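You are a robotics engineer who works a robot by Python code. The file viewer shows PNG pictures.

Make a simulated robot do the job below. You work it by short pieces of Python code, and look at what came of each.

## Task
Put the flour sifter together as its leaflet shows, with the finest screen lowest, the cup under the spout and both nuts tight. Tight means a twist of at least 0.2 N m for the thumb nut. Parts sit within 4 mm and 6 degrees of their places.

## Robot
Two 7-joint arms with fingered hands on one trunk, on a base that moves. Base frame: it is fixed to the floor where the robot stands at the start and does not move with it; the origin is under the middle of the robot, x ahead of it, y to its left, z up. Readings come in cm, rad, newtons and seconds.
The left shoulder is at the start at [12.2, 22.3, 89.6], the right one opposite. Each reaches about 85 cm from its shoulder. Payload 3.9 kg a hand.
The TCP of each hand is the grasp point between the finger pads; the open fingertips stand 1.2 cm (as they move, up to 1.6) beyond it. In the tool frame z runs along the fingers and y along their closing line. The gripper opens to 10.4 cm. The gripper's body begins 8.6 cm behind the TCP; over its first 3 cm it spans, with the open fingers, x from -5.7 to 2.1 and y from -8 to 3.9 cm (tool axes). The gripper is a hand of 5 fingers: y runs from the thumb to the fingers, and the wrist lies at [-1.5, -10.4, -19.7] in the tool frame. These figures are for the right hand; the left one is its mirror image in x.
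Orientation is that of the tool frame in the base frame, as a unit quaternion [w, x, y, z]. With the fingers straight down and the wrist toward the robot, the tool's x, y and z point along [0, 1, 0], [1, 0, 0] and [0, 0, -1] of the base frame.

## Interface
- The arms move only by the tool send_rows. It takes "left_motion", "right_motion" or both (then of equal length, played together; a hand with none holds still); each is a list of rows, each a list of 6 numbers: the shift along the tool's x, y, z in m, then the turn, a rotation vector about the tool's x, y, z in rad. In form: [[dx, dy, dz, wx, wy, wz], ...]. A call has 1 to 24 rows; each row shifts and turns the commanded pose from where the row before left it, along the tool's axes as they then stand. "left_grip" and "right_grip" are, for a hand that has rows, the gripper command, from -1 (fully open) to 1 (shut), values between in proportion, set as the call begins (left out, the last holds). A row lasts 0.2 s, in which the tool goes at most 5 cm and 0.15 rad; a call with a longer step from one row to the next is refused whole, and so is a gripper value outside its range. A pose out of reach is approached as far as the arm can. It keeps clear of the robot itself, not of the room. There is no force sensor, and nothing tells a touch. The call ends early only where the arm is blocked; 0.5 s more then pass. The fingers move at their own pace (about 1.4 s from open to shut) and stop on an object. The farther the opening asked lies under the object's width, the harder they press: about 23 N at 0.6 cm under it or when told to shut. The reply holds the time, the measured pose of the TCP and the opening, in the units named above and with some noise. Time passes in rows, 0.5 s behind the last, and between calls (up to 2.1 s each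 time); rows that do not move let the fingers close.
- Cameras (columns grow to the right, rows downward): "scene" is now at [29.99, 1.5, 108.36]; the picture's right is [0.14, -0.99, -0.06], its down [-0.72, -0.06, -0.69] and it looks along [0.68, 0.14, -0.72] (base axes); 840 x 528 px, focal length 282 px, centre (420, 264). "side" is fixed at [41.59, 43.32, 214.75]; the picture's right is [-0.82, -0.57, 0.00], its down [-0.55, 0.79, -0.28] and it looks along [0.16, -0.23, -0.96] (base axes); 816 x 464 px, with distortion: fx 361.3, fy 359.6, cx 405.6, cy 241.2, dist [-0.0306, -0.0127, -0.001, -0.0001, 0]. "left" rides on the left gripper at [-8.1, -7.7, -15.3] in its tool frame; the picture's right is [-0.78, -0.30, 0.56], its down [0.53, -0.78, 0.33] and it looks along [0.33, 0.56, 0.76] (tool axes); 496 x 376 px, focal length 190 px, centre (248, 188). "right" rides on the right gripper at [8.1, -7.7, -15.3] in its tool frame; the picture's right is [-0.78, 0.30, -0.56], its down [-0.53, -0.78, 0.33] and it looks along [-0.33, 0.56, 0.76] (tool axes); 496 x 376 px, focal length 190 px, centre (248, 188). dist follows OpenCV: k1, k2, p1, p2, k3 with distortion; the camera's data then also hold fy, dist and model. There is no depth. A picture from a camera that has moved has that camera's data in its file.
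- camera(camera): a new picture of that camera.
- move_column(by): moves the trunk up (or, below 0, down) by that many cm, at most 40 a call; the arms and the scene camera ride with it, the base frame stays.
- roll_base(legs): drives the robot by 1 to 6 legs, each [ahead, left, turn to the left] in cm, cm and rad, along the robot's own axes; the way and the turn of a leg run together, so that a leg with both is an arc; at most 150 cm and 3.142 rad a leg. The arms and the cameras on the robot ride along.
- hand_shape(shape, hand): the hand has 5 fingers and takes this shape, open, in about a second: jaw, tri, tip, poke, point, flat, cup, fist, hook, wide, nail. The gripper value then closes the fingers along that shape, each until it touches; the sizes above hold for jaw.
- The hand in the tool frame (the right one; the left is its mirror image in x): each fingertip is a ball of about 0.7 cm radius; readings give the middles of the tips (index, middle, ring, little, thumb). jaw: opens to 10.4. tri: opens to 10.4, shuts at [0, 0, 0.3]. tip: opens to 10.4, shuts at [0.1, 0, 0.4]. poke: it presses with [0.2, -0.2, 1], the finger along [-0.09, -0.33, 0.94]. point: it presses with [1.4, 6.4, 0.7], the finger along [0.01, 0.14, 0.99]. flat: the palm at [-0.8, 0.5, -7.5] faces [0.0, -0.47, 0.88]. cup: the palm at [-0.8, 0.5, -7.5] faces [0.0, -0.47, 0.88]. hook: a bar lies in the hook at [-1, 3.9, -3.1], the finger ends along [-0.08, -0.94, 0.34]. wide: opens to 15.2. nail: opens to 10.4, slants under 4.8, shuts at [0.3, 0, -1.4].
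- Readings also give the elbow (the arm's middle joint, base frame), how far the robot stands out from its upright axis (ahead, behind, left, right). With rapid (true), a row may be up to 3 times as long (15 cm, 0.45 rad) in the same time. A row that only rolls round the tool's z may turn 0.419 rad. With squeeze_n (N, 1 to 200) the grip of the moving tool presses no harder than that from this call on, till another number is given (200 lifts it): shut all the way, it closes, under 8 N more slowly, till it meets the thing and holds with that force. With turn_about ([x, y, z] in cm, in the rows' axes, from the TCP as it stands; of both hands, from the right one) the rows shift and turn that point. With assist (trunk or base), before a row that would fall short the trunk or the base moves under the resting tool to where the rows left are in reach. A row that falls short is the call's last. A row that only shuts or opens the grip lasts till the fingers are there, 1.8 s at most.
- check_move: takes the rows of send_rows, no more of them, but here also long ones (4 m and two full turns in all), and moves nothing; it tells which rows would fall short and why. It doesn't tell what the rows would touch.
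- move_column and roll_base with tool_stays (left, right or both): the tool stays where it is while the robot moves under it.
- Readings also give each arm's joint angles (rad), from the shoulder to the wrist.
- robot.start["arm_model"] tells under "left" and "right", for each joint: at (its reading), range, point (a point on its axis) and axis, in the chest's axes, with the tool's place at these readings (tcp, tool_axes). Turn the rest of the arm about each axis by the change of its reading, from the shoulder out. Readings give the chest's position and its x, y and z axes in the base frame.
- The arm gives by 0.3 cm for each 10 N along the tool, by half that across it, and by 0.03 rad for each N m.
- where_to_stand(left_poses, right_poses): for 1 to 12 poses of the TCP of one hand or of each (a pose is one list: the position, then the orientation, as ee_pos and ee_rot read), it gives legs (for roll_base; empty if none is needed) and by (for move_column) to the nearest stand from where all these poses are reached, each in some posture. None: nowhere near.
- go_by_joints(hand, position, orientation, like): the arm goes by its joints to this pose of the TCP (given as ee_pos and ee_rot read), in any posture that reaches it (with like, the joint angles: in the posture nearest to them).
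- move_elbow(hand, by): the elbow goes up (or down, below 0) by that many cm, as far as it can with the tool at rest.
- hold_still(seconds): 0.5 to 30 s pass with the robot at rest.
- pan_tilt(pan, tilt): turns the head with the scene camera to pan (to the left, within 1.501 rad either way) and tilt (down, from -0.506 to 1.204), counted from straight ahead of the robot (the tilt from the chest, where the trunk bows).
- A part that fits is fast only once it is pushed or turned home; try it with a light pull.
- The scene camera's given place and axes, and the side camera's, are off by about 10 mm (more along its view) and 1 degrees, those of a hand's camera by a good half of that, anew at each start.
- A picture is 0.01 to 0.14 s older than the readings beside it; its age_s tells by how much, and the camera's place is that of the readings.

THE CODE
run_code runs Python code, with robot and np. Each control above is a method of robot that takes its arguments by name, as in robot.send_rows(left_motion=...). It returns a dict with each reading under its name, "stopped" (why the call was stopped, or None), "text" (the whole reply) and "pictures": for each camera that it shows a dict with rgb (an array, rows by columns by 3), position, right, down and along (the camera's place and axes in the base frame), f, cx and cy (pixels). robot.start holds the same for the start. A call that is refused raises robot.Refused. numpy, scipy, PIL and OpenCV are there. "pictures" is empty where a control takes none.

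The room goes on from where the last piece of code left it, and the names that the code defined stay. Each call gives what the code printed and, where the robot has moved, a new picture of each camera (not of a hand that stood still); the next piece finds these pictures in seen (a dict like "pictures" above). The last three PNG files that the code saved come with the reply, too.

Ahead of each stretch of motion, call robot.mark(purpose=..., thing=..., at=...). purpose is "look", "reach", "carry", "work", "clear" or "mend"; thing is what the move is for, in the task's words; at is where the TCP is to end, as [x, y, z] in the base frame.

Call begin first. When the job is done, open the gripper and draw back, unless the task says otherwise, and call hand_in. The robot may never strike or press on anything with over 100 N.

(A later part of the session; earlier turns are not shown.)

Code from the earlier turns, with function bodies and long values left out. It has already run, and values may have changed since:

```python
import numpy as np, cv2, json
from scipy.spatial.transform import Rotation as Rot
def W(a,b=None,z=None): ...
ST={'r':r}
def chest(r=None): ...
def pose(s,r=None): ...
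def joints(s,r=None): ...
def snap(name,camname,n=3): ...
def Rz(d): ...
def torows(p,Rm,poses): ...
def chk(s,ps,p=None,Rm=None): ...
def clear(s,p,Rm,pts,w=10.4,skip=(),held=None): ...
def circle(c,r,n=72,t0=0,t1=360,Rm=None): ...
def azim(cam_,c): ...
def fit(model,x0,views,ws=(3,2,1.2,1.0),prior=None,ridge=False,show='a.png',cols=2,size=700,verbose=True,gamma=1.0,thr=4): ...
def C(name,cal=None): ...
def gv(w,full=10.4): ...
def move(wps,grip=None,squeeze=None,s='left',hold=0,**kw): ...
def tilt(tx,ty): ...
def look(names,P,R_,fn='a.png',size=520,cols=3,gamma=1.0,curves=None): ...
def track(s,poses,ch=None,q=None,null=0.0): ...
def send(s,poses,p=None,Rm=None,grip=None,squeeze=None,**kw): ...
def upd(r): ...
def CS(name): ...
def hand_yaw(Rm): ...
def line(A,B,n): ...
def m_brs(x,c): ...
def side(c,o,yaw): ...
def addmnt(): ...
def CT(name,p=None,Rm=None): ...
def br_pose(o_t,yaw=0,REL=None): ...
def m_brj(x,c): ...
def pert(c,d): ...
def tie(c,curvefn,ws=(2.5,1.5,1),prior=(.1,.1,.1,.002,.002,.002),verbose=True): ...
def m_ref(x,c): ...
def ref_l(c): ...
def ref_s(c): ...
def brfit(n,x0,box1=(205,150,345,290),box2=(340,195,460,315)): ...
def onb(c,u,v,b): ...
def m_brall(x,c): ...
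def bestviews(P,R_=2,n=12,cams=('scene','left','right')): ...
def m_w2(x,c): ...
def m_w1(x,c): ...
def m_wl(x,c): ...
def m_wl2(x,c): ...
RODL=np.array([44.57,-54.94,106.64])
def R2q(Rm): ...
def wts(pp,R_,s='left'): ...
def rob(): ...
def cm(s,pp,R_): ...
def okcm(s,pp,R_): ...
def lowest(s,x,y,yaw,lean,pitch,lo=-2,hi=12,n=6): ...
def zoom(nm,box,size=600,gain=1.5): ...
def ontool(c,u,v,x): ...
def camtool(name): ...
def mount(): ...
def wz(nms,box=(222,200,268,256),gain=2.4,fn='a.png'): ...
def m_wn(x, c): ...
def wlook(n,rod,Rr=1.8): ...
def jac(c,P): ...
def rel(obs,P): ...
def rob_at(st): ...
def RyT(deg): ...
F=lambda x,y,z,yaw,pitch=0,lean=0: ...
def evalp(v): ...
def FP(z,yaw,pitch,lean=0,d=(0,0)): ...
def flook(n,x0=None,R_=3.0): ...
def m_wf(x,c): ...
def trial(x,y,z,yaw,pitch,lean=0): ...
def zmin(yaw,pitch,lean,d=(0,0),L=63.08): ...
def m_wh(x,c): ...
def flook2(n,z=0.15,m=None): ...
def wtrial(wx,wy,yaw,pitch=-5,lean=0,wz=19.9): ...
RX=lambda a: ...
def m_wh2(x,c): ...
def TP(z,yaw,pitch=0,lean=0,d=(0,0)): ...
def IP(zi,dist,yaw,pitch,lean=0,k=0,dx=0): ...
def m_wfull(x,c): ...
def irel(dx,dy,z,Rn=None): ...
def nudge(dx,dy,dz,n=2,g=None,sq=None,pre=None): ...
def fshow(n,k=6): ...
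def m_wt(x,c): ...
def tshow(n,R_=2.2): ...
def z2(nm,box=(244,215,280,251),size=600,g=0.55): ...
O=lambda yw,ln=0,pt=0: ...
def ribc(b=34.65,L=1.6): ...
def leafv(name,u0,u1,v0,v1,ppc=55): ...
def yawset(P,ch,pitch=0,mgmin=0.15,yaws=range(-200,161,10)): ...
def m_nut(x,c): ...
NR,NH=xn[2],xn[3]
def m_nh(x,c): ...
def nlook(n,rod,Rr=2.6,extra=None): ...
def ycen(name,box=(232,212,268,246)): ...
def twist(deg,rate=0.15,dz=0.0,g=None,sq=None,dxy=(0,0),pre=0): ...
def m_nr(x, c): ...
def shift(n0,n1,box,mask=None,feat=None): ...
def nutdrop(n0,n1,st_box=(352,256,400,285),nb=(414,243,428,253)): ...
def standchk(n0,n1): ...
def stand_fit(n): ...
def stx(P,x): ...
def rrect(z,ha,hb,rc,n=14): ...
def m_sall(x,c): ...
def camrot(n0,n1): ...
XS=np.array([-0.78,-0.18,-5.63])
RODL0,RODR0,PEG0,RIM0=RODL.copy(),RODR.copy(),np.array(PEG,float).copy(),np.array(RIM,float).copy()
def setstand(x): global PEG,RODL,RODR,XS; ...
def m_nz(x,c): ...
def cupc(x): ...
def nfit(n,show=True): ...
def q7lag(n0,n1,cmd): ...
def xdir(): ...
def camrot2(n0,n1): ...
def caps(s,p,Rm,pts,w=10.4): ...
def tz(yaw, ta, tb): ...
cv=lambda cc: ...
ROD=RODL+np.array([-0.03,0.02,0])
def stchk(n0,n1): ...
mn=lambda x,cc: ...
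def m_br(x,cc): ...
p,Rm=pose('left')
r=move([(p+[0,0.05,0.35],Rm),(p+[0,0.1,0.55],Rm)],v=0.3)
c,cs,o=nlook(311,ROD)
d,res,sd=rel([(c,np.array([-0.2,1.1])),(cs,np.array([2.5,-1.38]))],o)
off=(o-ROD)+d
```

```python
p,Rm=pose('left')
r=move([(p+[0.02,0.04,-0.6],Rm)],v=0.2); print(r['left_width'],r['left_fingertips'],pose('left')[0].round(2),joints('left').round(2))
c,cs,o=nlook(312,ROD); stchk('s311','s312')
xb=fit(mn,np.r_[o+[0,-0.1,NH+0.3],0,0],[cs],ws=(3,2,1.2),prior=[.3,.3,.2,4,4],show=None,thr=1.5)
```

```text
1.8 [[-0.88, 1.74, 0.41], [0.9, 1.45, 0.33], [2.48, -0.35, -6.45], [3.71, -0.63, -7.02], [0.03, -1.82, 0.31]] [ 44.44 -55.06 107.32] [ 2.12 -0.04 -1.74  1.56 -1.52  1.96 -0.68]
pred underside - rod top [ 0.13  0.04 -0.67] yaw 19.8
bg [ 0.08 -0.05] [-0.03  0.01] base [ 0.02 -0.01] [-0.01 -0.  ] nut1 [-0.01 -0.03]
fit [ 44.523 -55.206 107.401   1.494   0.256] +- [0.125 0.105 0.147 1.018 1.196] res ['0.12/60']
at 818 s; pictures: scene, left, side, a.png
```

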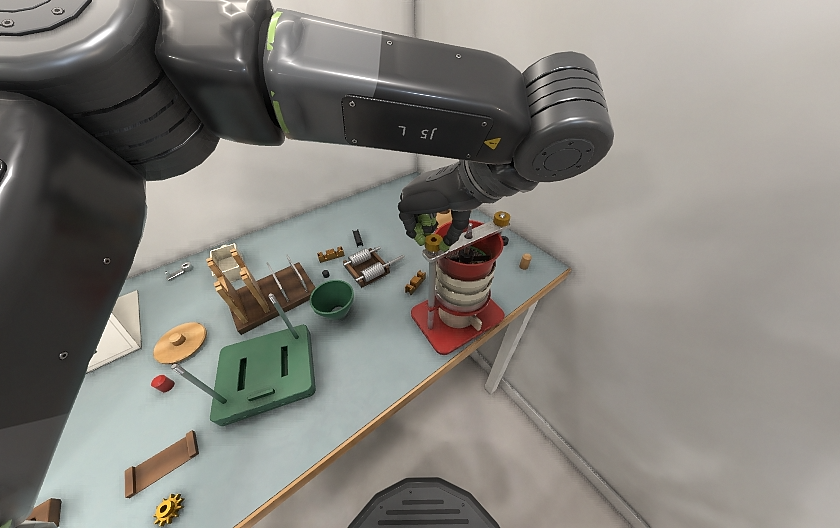

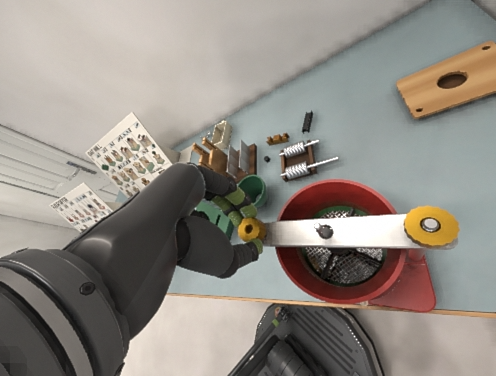

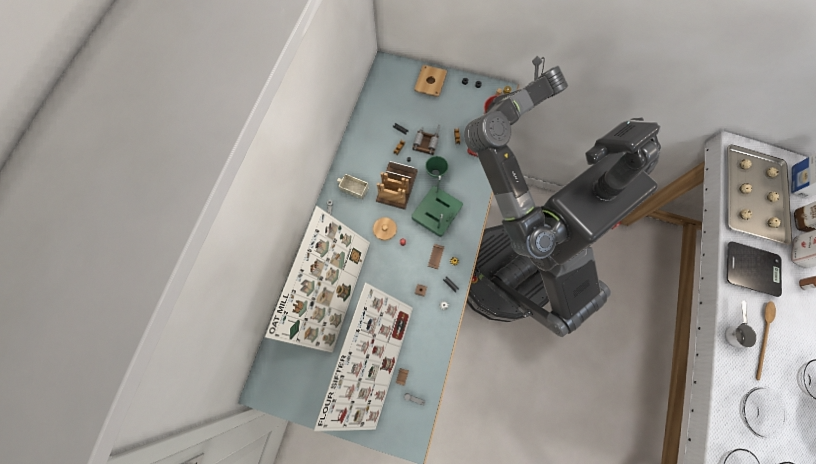

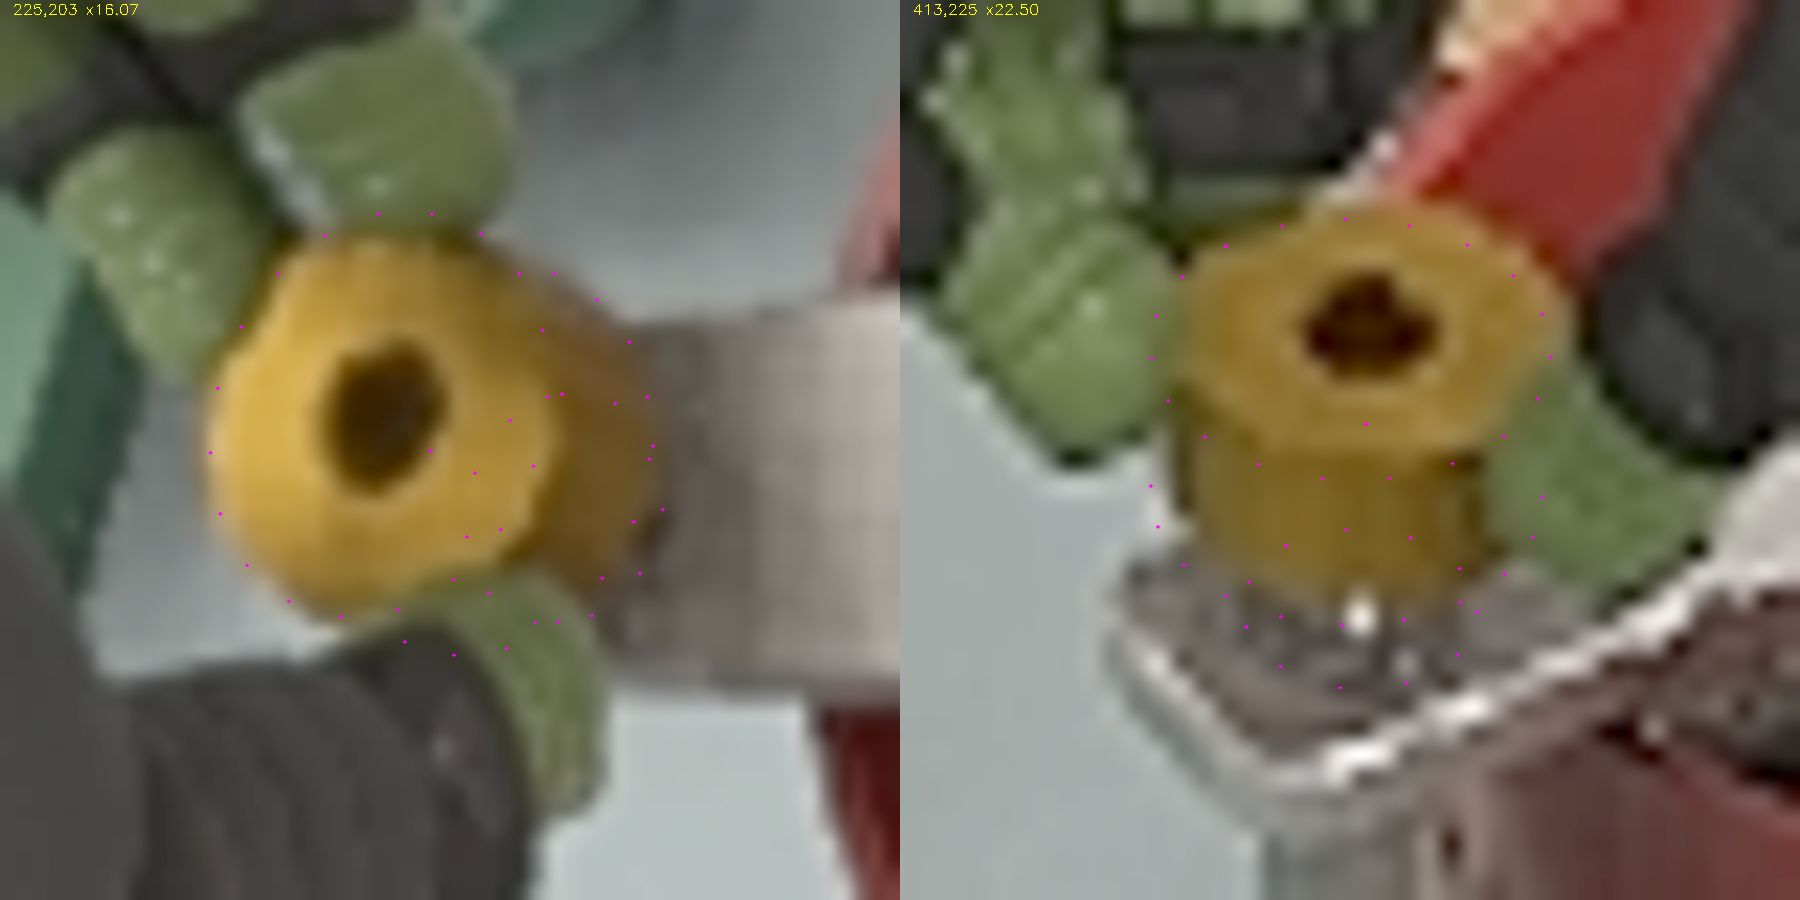

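```python
p,Rm=pose('left')
r=move([(p+[0,0.0,-0.72],Rm)],v=0.25); print(r['left_width'],r['left_fingertips'],pose('left')[0].round(2),joints('left').round(2))
c,cs,o=nlook(313,ROD); stchk('s312','s313')
xb=fit(mn,np.r_[o+[0,-0.1,NH+0.2],0,0],[cs],ws=(3,2,1.2),prior=[.1,.1,.3,4,4],show=None,thr=1.5)
xa=fit(m_nh,np.r_[o+[0,0,NH],0,0],[c],ws=(3,2,1.2),prior=[.3,.3,.1,4,4],show=None,thr=1.5); p,Rm=pose('left'); print('top in tool',(Rm.T@(xa[:3]-p)).round(2))
```

```text
1.8 [[-0.88, 1.74, 0.41], [0.92, 1.61, 0.39], [2.48, -0.35, -6.45], [3.71, -0.63, -7.02], [0.03, -1.82, 0.31]] [ 44.43 -55.01 106.65] [ 2.11 -0.04 -1.75  1.57 -1.53  1.96 -0.67]
pred underside - rod top [ 0.13  0.1  -1.34] yaw 19.8
bg [ 0.16 -0.09] [0.06 0.02] base [ 0.08 -0.06] [ 0.08 -0.01] nut1 [0.12 0.05]
fit [ 44.636 -55.038 106.603   8.829   0.595] +- [0.075 0.063 0.089 1.214 1.529] res ['0.29/60']
fit [ 44.509 -55.08  106.623   0.917  -1.817] +- [0.023 0.042 0.064 0.763 1.366] res ['0.19/64']
top in tool [-0.09  0.05  0.03]
at 819 s; pictures: scene, left, side, a.png
```

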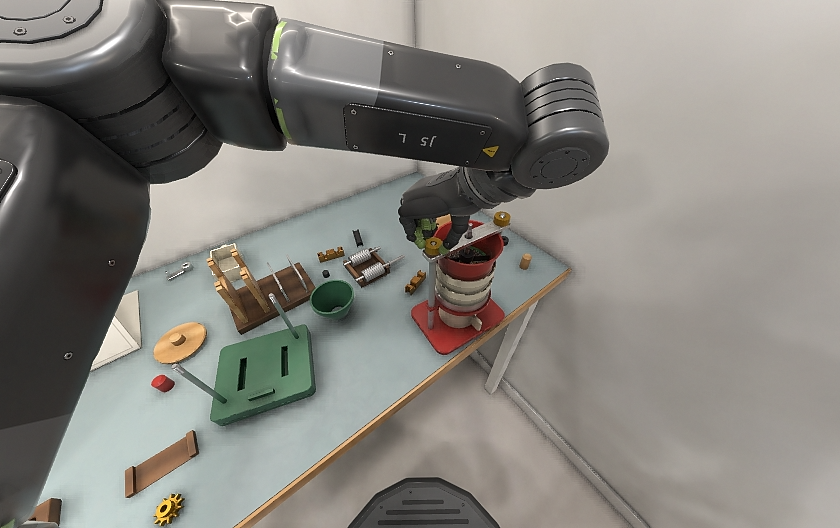

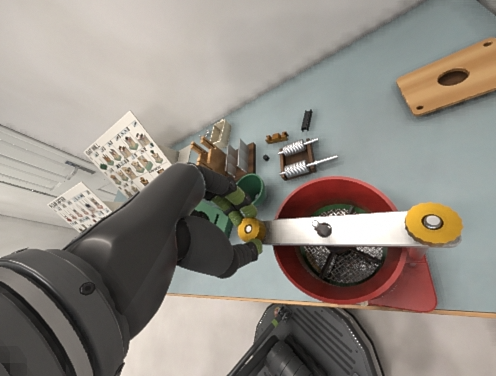

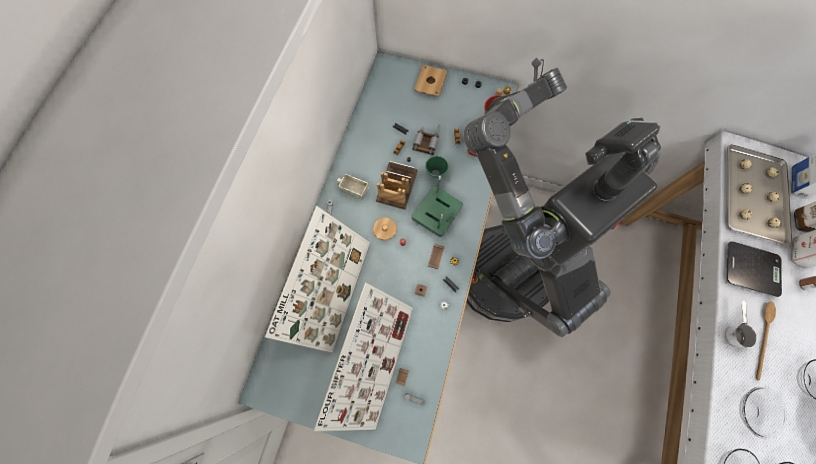

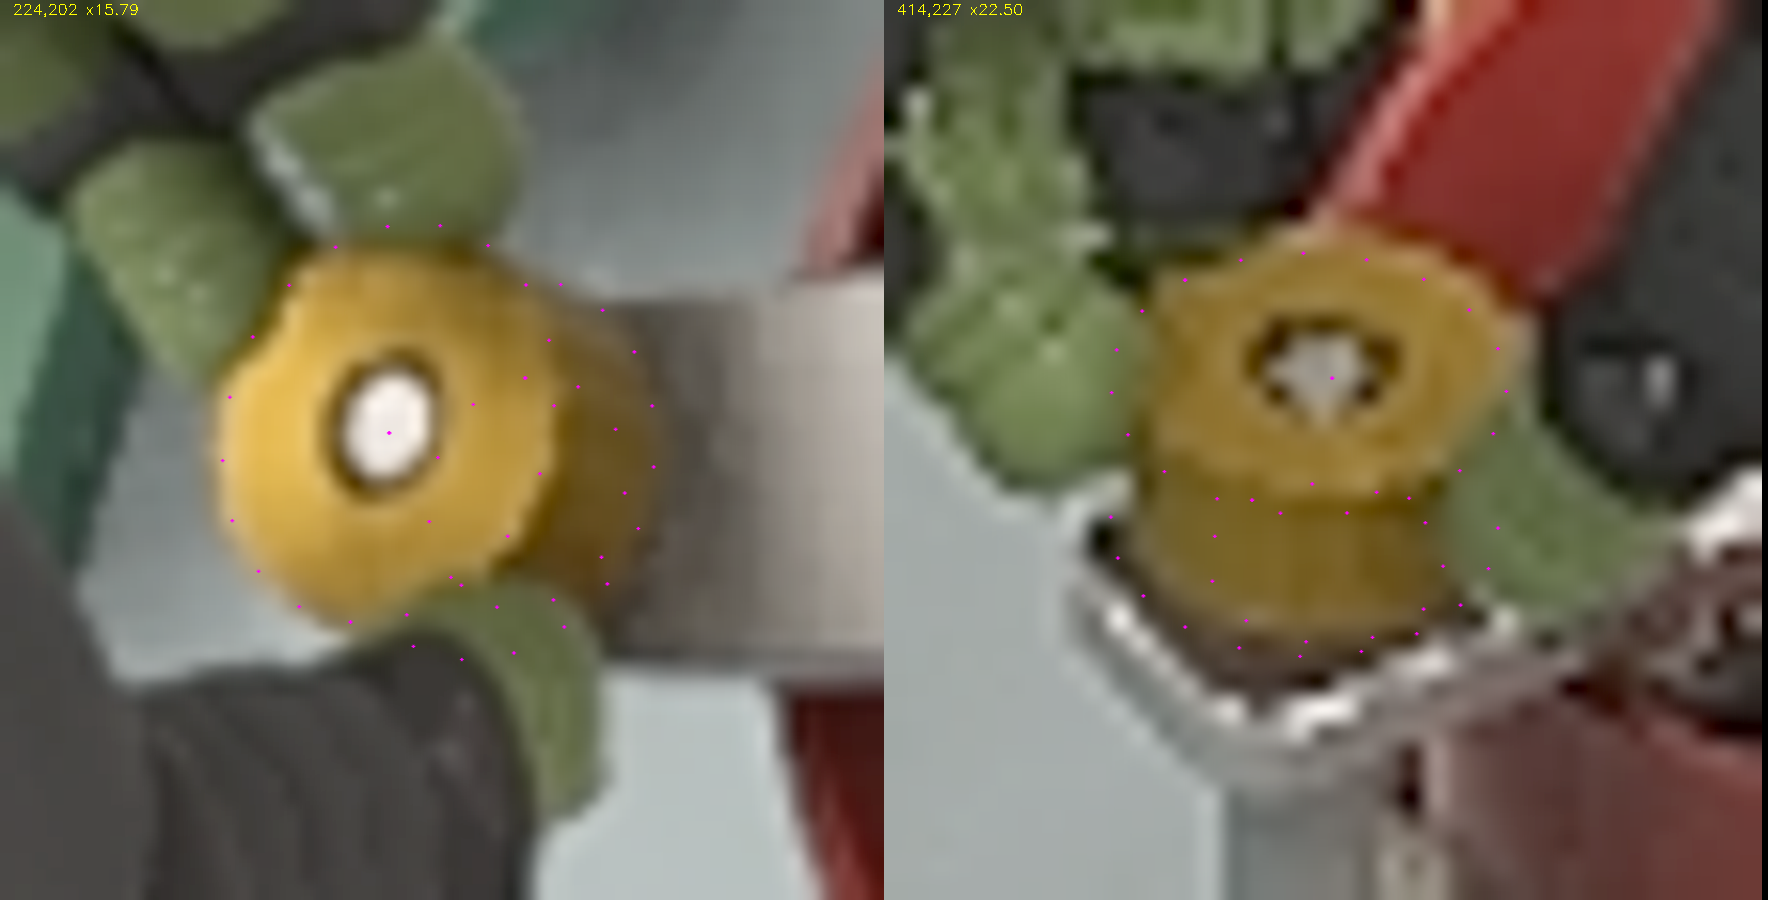

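```python
robot.mark(purpose='work',thing='second thumb nut',at=W(RODL[0],RODL[1],106.1).tolist())
p,Rm=pose('left'); oc=p+Rm@np.array([-0.06,0.04,0.6]); n=14; sp=np.ones(n); sp[0]=sp[-1]=0.5; f_=np.cumsum(sp)/sp.sum()
ps=[(oc+Rz(-105*t)@(p-oc)+[0,0,-0.16*min(1,1.5*t)],Rz(-105*t)@Rm) for t in f_]
print(chk('left',ps))
tk=track('left',ps,chest(),joints('left')); print(tk[-1][0].round(2),min(clear('left',pp,R_,t[2],2,('rodL','bridge','hopper'))[0] for (pp,R_),t in zip(ps,tk)))
r=send('left',ps,p,Rm); p,Rm=pose('left'); print(r['stopped'],hand_yaw(Rm),p.round(2),ps[-1][0].round(2),r['left_width'],r['left_fingertips'],joints('left').round(2))
c,cs,o=nlook(314,ROD); stchk('s313','s314')
xa=fit(m_nh,np.r_[o+[0,0,NH],0,0],[c],ws=(3,2,1.2),prior=[.3,.3,.1,4,4],show=None,thr=1.5); print('top in tool',(Rm.T@(xa[:3]-p)).round(2))
```

```text
every row is in reach
[ 1.95  0.55 -1.62  1.96 -1.68  0.98 -2.45] (np.float64(3.571122961886288), 'index', 'shaft')
None -85.36613452639968 [ 44.77 -54.84 106.54] [ 44.6  -54.96 106.49] 1.88 [[-0.88, 1.74, 0.41], [0.91, 1.5, 0.36], [2.48, -0.35, -6.45], [3.71, -0.63, -7.02], [-0.11, -1.77, 0.3]] [ 2.02  0.54 -1.69  1.96 -1.65  0.93 -2.44]
pred underside - rod top [ 0.26  0.16 -1.45] yaw -85.4
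bg [ 0.35 -0.04] [0.25 0.06] base [0.56 0.05] [ 0.47 -0.04] nut1 [0.57 0.06]
fit [ 44.643 -54.968 106.517  -1.172   1.786] +- [0.038 0.035 0.068 1.351 0.923] res ['0.23/64']
top in tool [-0.14  0.12  0.03]
at 822 s; pictures: scene, left, side, a.png
```

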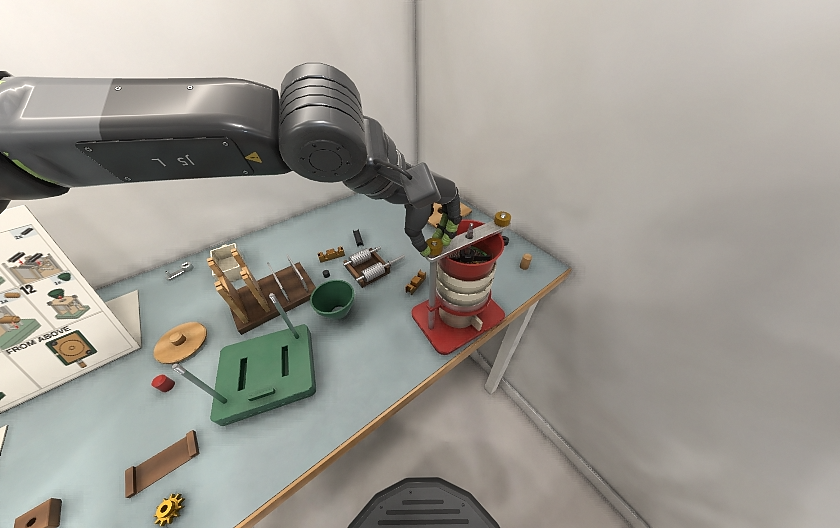

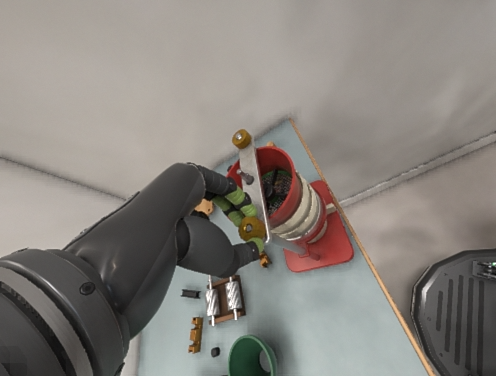

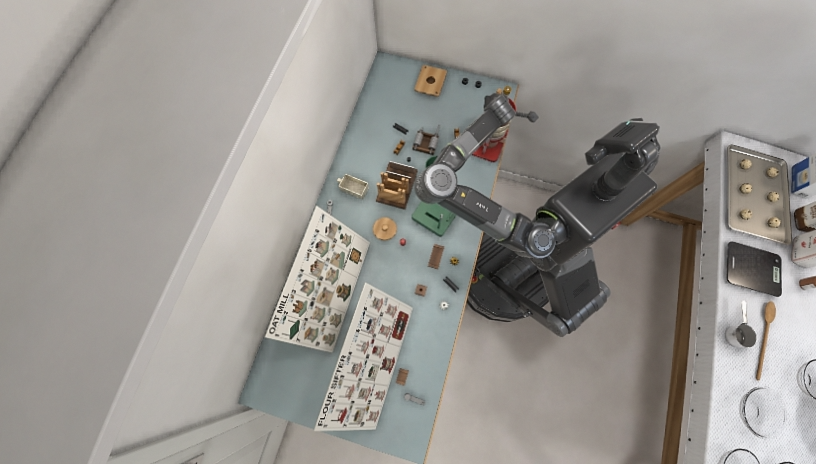

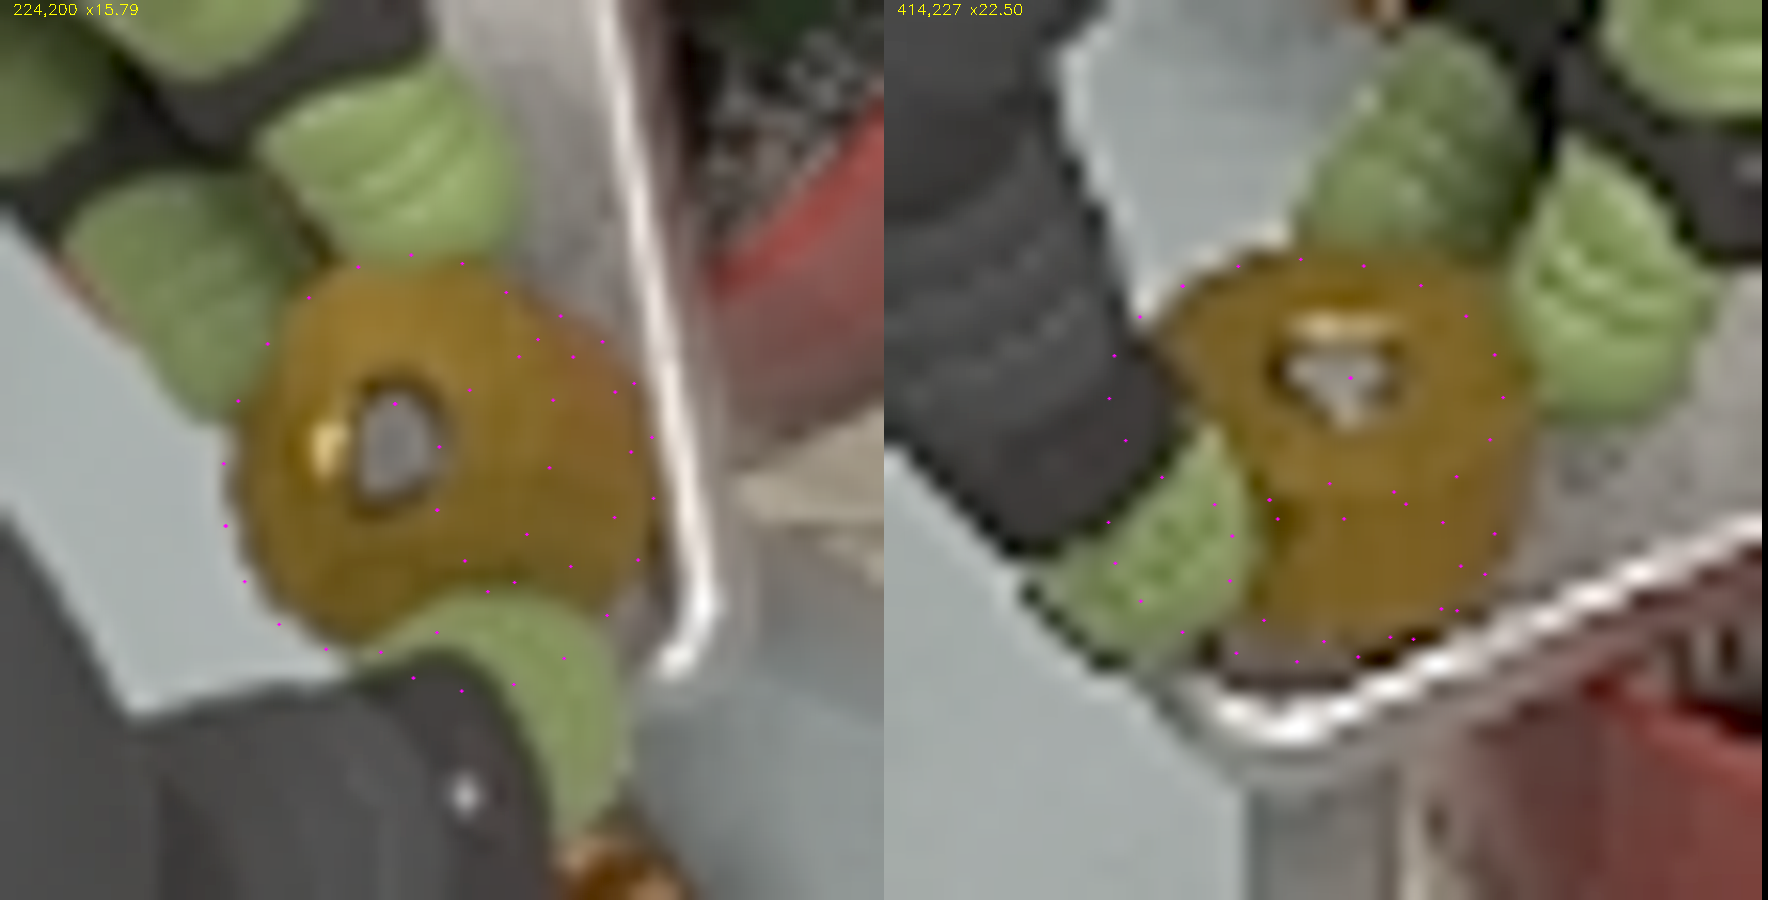

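```python
pc,Rc=ps[-1]; y0=hand_yaw(Rc); pT=np.array([oc[0],oc[1],pc[2]-0.12])
ps2=[(pc,Rc)]+[(pc+(pT-pc)*t, Rot.from_rotvec(Rot.from_matrix(O(y0+17)@Rc.T).as_rotvec()*t).as_matrix()@Rc) for t in (0.25,0.62,1.0)]
rows=torows(pc,Rc,ps2); a=np.radians(200-(y0+17)); n=18; sp=np.ones(n); sp[0]=0.8; sp[-1]=0.5; sp/=sp.sum()
rows+=[[0,0,0,0,0,float(-a*f)] for f in sp]; print(len(rows),np.linalg.norm(np.array(rows)[:,3:],axis=1).round(2))
print(robot.check_move(left_motion=rows)['text'].split('\nleft fingertips')[0][:400])
pp=[(pT,O(y)) for y in np.linspace(y0+17,200,30)]; tk=track('left',pp,chest(),joints('left')); print(tk[-1][0].round(2),max(t[1] for t in tk),sorted([clear('left',p_,R_,t[2],3.6,('rodL','bridge','hopper'))[0] for (p_,R_),t in zip(pp,tk)])[:2])
```

```text
22 [0.   0.08 0.11 0.12 0.22 0.27 0.27 0.27 0.27 0.27 0.27 0.27 0.27 0.27 0.27 0.27 0.27 0.27 0.27 0.27 0.27 0.14]
every row is in reach
[ 2.39  0.04 -2.51  1.36  0.19  1.19  1.38] 0.00013097970254747216 [(np.float64(2.7688330970020005), 'little', 'shaft'), (np.float64(2.845949480825324), 'little', 'shaft')]
at 822 s; pictures: scene, side
```

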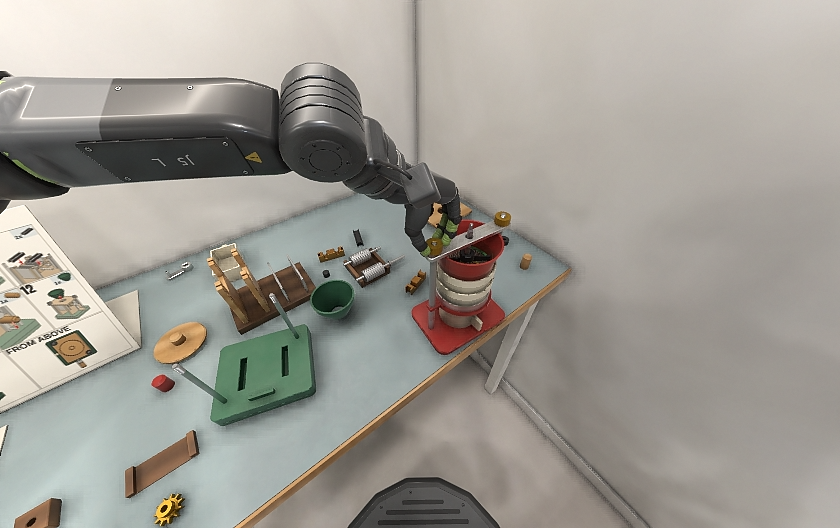

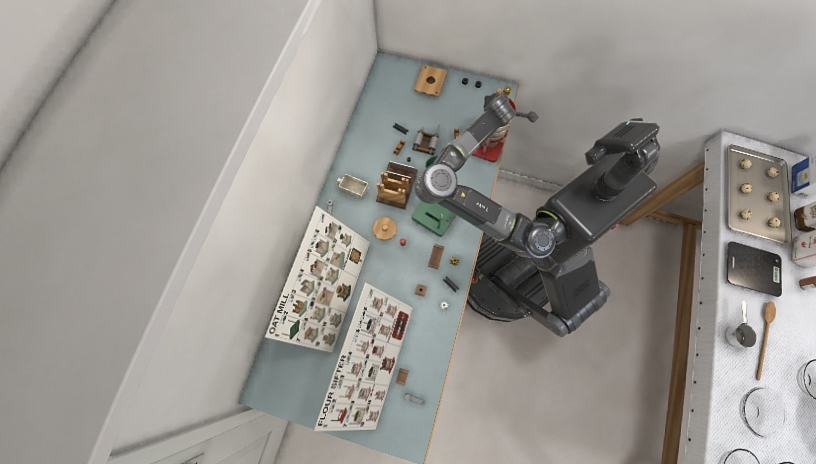

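```python
r=upd(robot.send_rows(left_motion=rows,left_grip=gv(3.6))); p,Rm=pose('left'); print(r['stopped'],hand_yaw(Rm),p.round(2),pT.round(2),Rm[:,2].round(3),r['left_width'],joints('left').round(2))
NR_=np.array([44.5,-55.1,106.6]); ZN=106.55
o=nfit(315); stchk('s314','s315')
look(['s315'],RODL,5,size=700,cols=1,fn='b.png',gamma=0.8)
```

```text
None -160.0872366869094 [ 44.61 -54.93 106.15] [ 44.54 -55.05 106.37] [-0.     0.003 -1.   ] 3.43 [ 2.14  0.25 -2.06  1.37 -0.35  1.21  1.74]
nut top in tool [-0.08  0.02 -0.4 ] world [ 44.56 -54.87]
bg [0.44 1.15] [-0.59  1.26] base [-0.36  1.34] [-0.57  1.3 ] nut1 [-0.97  2.  ]
at 829 s; pictures: scene, left, side, a.png, b.png
```

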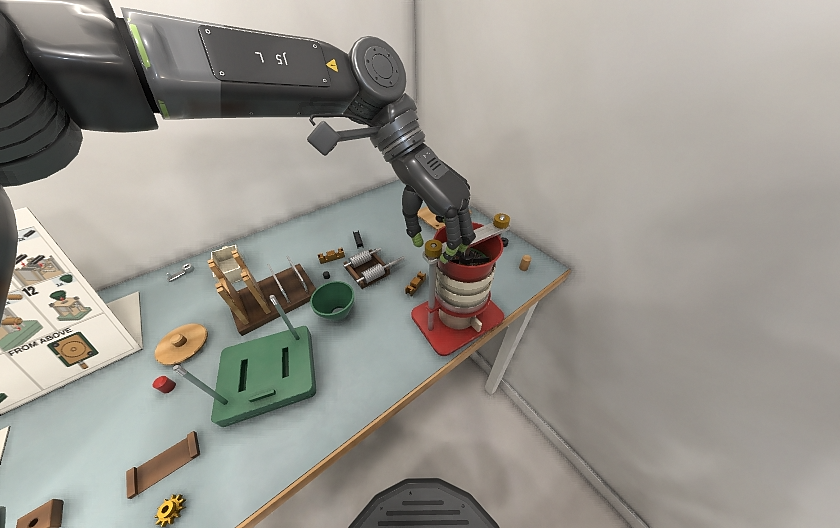

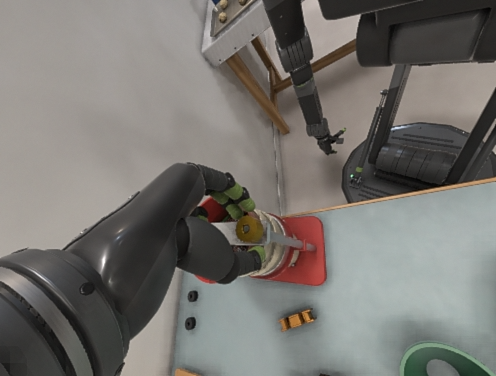

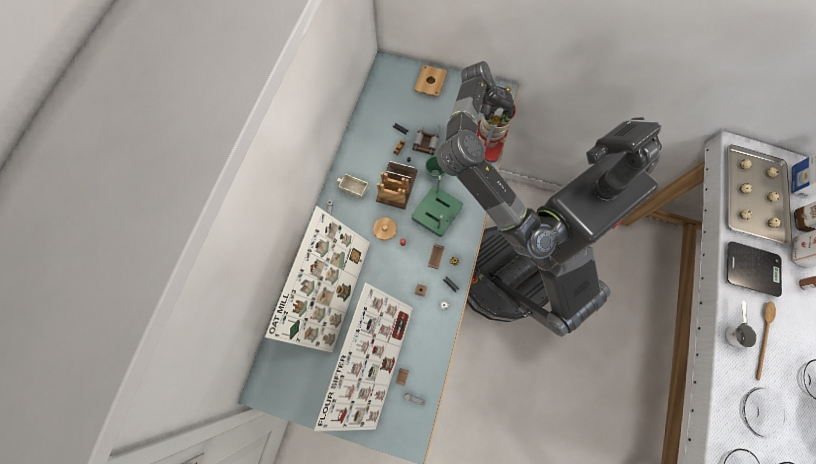

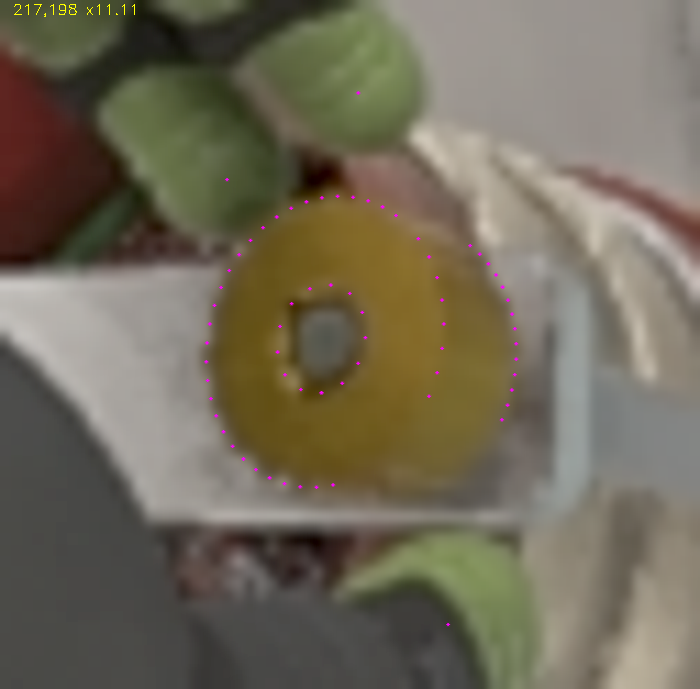

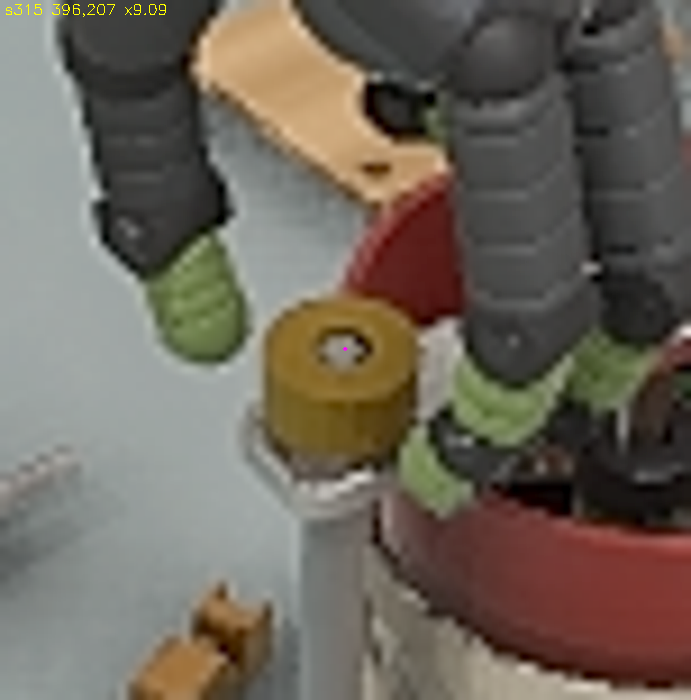

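```python
def nutz(n,show=None):
    cs=CS('s%d'%n)
    def m(x,cc):
        X=XS+np.array([x[0],x[1],0]); out=[stx(line([44.595+s*1.245,-66.5,104.81],[44.595+s*1.245,-59.5,104.81],16),X) for s in (-1,)]
        a=stx(RODR0,X)*[1,1,0]+[0,0,106.27]; az=azim(cc,a); out+=[circle(a,NR,30),circle(a-[0,0,NH],NR,12,az-70,az+70)]; return out
    x=fit(m,[0,0],[cs],ws=(2,1.2),prior=[.3,.3],show=None,thr=1.5,verbose=False); L=stx(RODL0,XS+np.r_[x,0])
    z=fit(lambda y,cc:m_nz(np.r_[L[:2]+y[1:3],y[0]],cc),[NZ[0],0,0],[cs],ws=(2,1.2),prior=[.3,.02,.02],show=show,thr=1.5,verbose=False)
    print('stand offs',x.round(2),'nut2 top %.2f'%z[0],z[1:].round(2)); NZ[0]=z[0]; return z[0]
NZ=[106.7]; nutz(315)
r=twist(290,0.235,dz=-0.05,g=1,sq=10,pre=1)
o=nfit(316); stchk('s314','s316'); nutz(316,'b.png')
```

```text
stand offs [-0.02  0.07] nut2 top 106.77 [0.01 0.01]
yaw -160.1 -> -90.2 tcp [ 44.42 -54.97 106.28] tilt [ 0.1 -0. ] w 1.63 [[-0.83, 1.61, 0.43], [0.86, 1.59, 0.4], [-0.01, -1.82, 0.27]] q [ 1.96  0.51 -1.63  1.9  -1.58  1.   -2.59] t 835.3
nut top in tool [-0.02  0.06 -0.27] world [ 44.4  -55.04]
bg [0.91 1.21] [-0.7   1.57] base [-0.28  1.51] [-0.62  1.58] nut1 [-1.02  2.34]
stand offs [-0.03  0.06] nut2 top 106.69 [-0. -0.]
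at 835 s; pictures: scene, left, side, a.png, b.png
```

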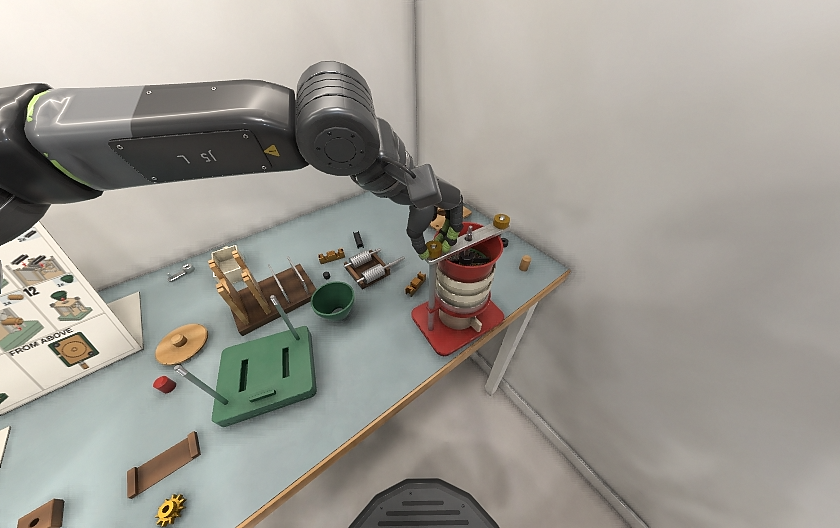

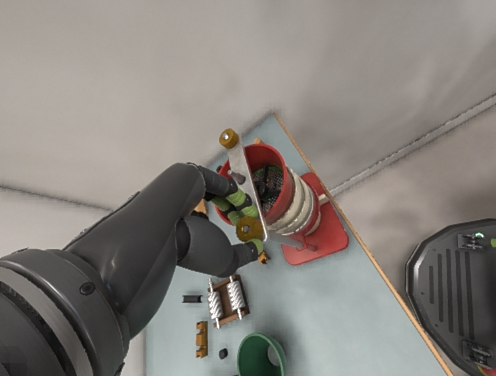

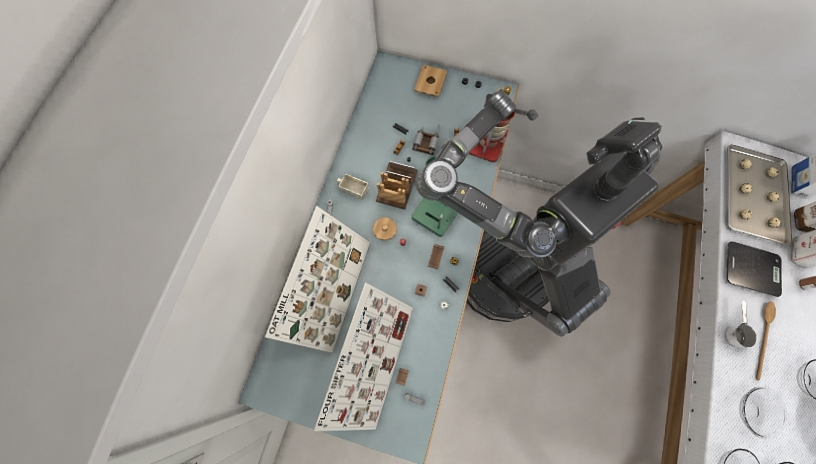

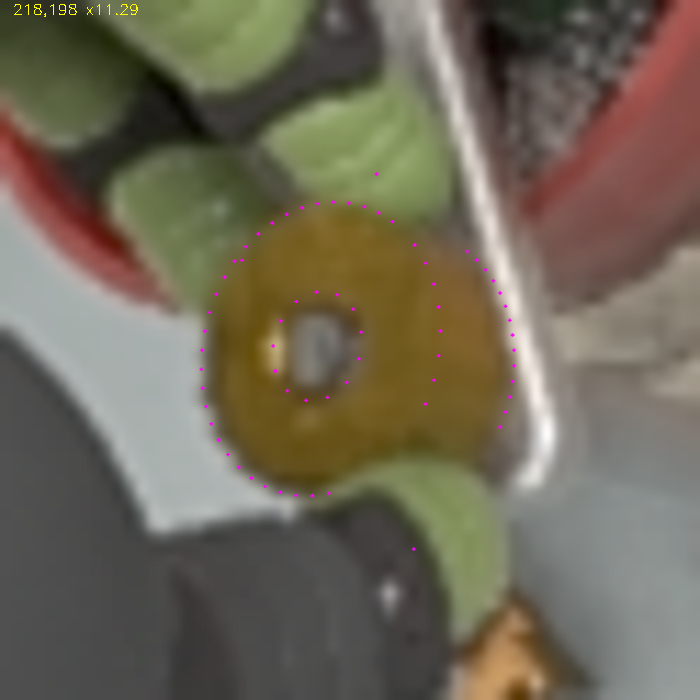

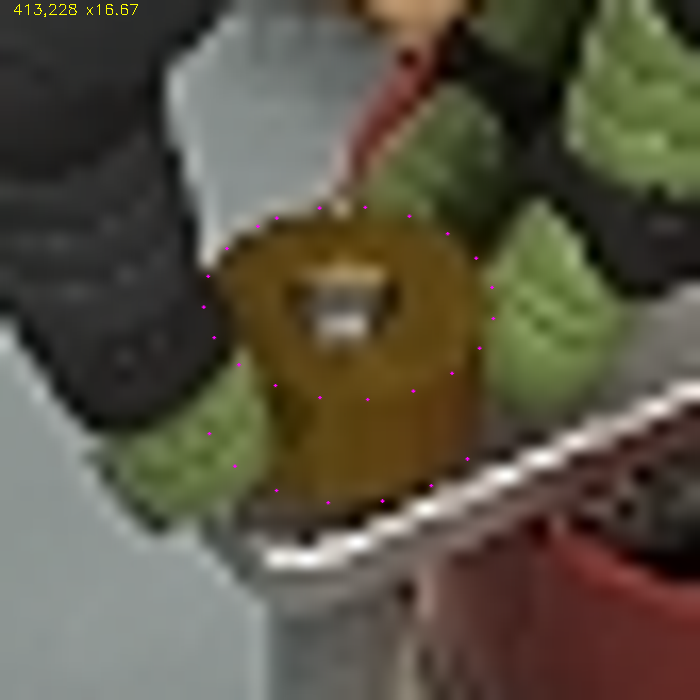

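```python
def cycle(n,dz=-0.06,deg=290):
    y0=hand_yaw(pose('left')[1]); back=(200-y0)%360
    r=twist(-round(back),0.27,g=gv(3.6),pre=1)
    y=hand_yaw(pose('left')[1])%360
    if r['stopped'] or abs(y-200)>3: print('back swing short',r['stopped']); return False
    snap('s%d'%n,'scene',10); nutz(n)
    o=nfit(n,show=False); p,Rm=pose('left'); e=Rm.T@(o-p)
    if np.hypot(e[0],e[1])>0.3: print('off centre'); return False
    if deg: r=twist(deg,0.235,dz=dz,g=1,sq=10,pre=1); print(r['stopped'])
    return True
ZN=106.5; cycle(317); o=nfit(318); stchk('s316','s318')
```

```text
yaw -90.2 -> -160.0 tcp [ 44.54 -55.   106.3 ] tilt [0.2 0.4] w 3.49 [[-0.82, 2.56, 0.43], [0.84, 2.57, 0.35], [0.07, -2.56, 0.29]] q [ 2.17  0.24 -2.09  1.37 -0.31  1.2   1.72] t 840.8
stand offs [-0.04  0.05] nut2 top 106.68 [0.01 0.02]
nut top in tool [-0.05 -0.04 -0.2 ] world [ 44.56 -54.94]
yaw -160.0 -> -89.9 tcp [ 44.58 -54.99 106.28] tilt [0.2 0.3] w 1.71 [[-0.94, 1.54, 0.3], [0.74, 1.68, 0.42], [-0.04, -1.76, 0.3]] q [ 1.99  0.5  -1.65  1.9  -1.56  1.   -2.59] t 846.8
None
nut top in tool [-0.18 -0.09 -0.22] world [ 44.39 -54.91]
bg [-0.89 -0.78] [ 0.43 -1.2 ] base [-0.03 -1.07] [ 0.33 -1.13] nut1 [ 0.49 -1.82]
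at 847 s; pictures: scene, side, a.png
```

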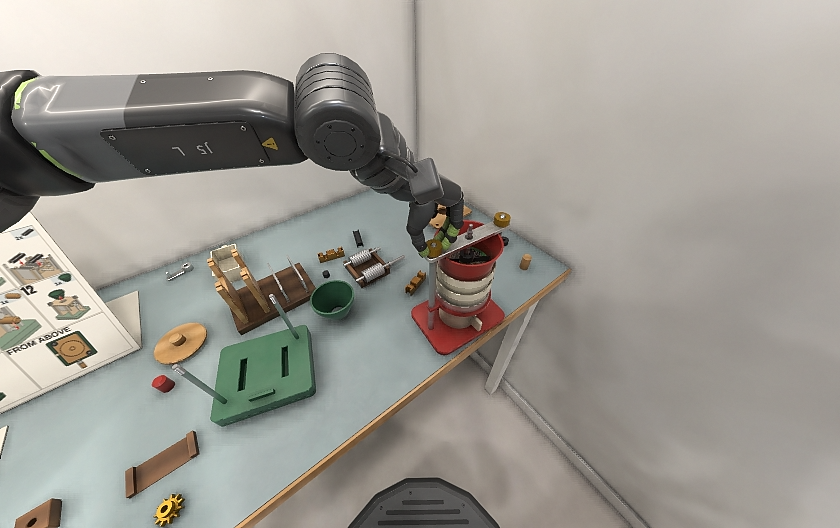

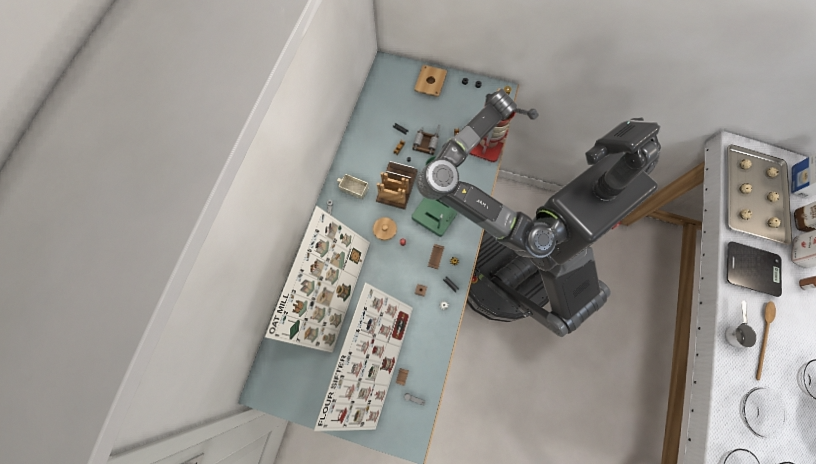

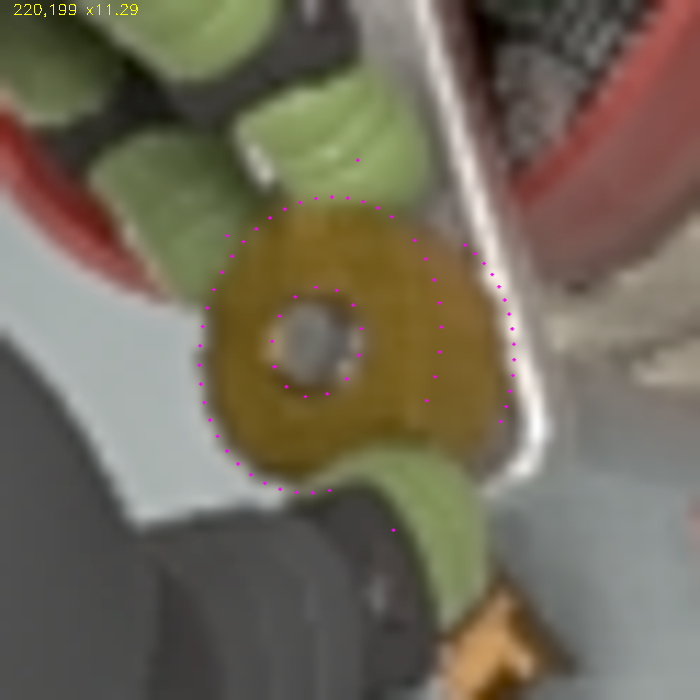

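```python
ZN=106.4; cycle(319); ZN=106.32; o=nfit(320); stchk('s318','s320')
```

```text
yaw -89.9 -> -159.7 tcp [ 44.54 -55.02 106.28] tilt [0.2 0.2] w 3.37 [[-0.95, 2.53, 0.52], [0.77, 2.42, 0.38], [0.07, -2.79, 0.39]] q [ 2.15  0.26 -2.05  1.37 -0.36  1.21  1.75] t 852.5
stand offs [-0.03  0.07] nut2 top 106.58 [0.01 0.01]
nut top in tool [-0.07 -0.04 -0.12] world [ 44.56 -54.95]
yaw -159.7 -> -90.0 tcp [ 44.47 -55.06 106.38] tilt [0.2 0.1] w 1.93 [[-0.9, 1.6, 0.39], [0.91, 1.65, 0.43], [0.04, -1.78, 0.31]] q [ 2.    0.51 -1.66  1.9  -1.56  0.99 -2.59] t 858.2
None
nut top in tool [0.05 0.09 0.06] world [ 44.51 -55.16]
bg [ 0.04 -0.13] [ 0.06 -0.07] base [ 0.04 -0.1 ] [ 0.02 -0.08] nut1 [ 0.07 -0.06]
at 858 s; pictures: scene, side, a.png
```

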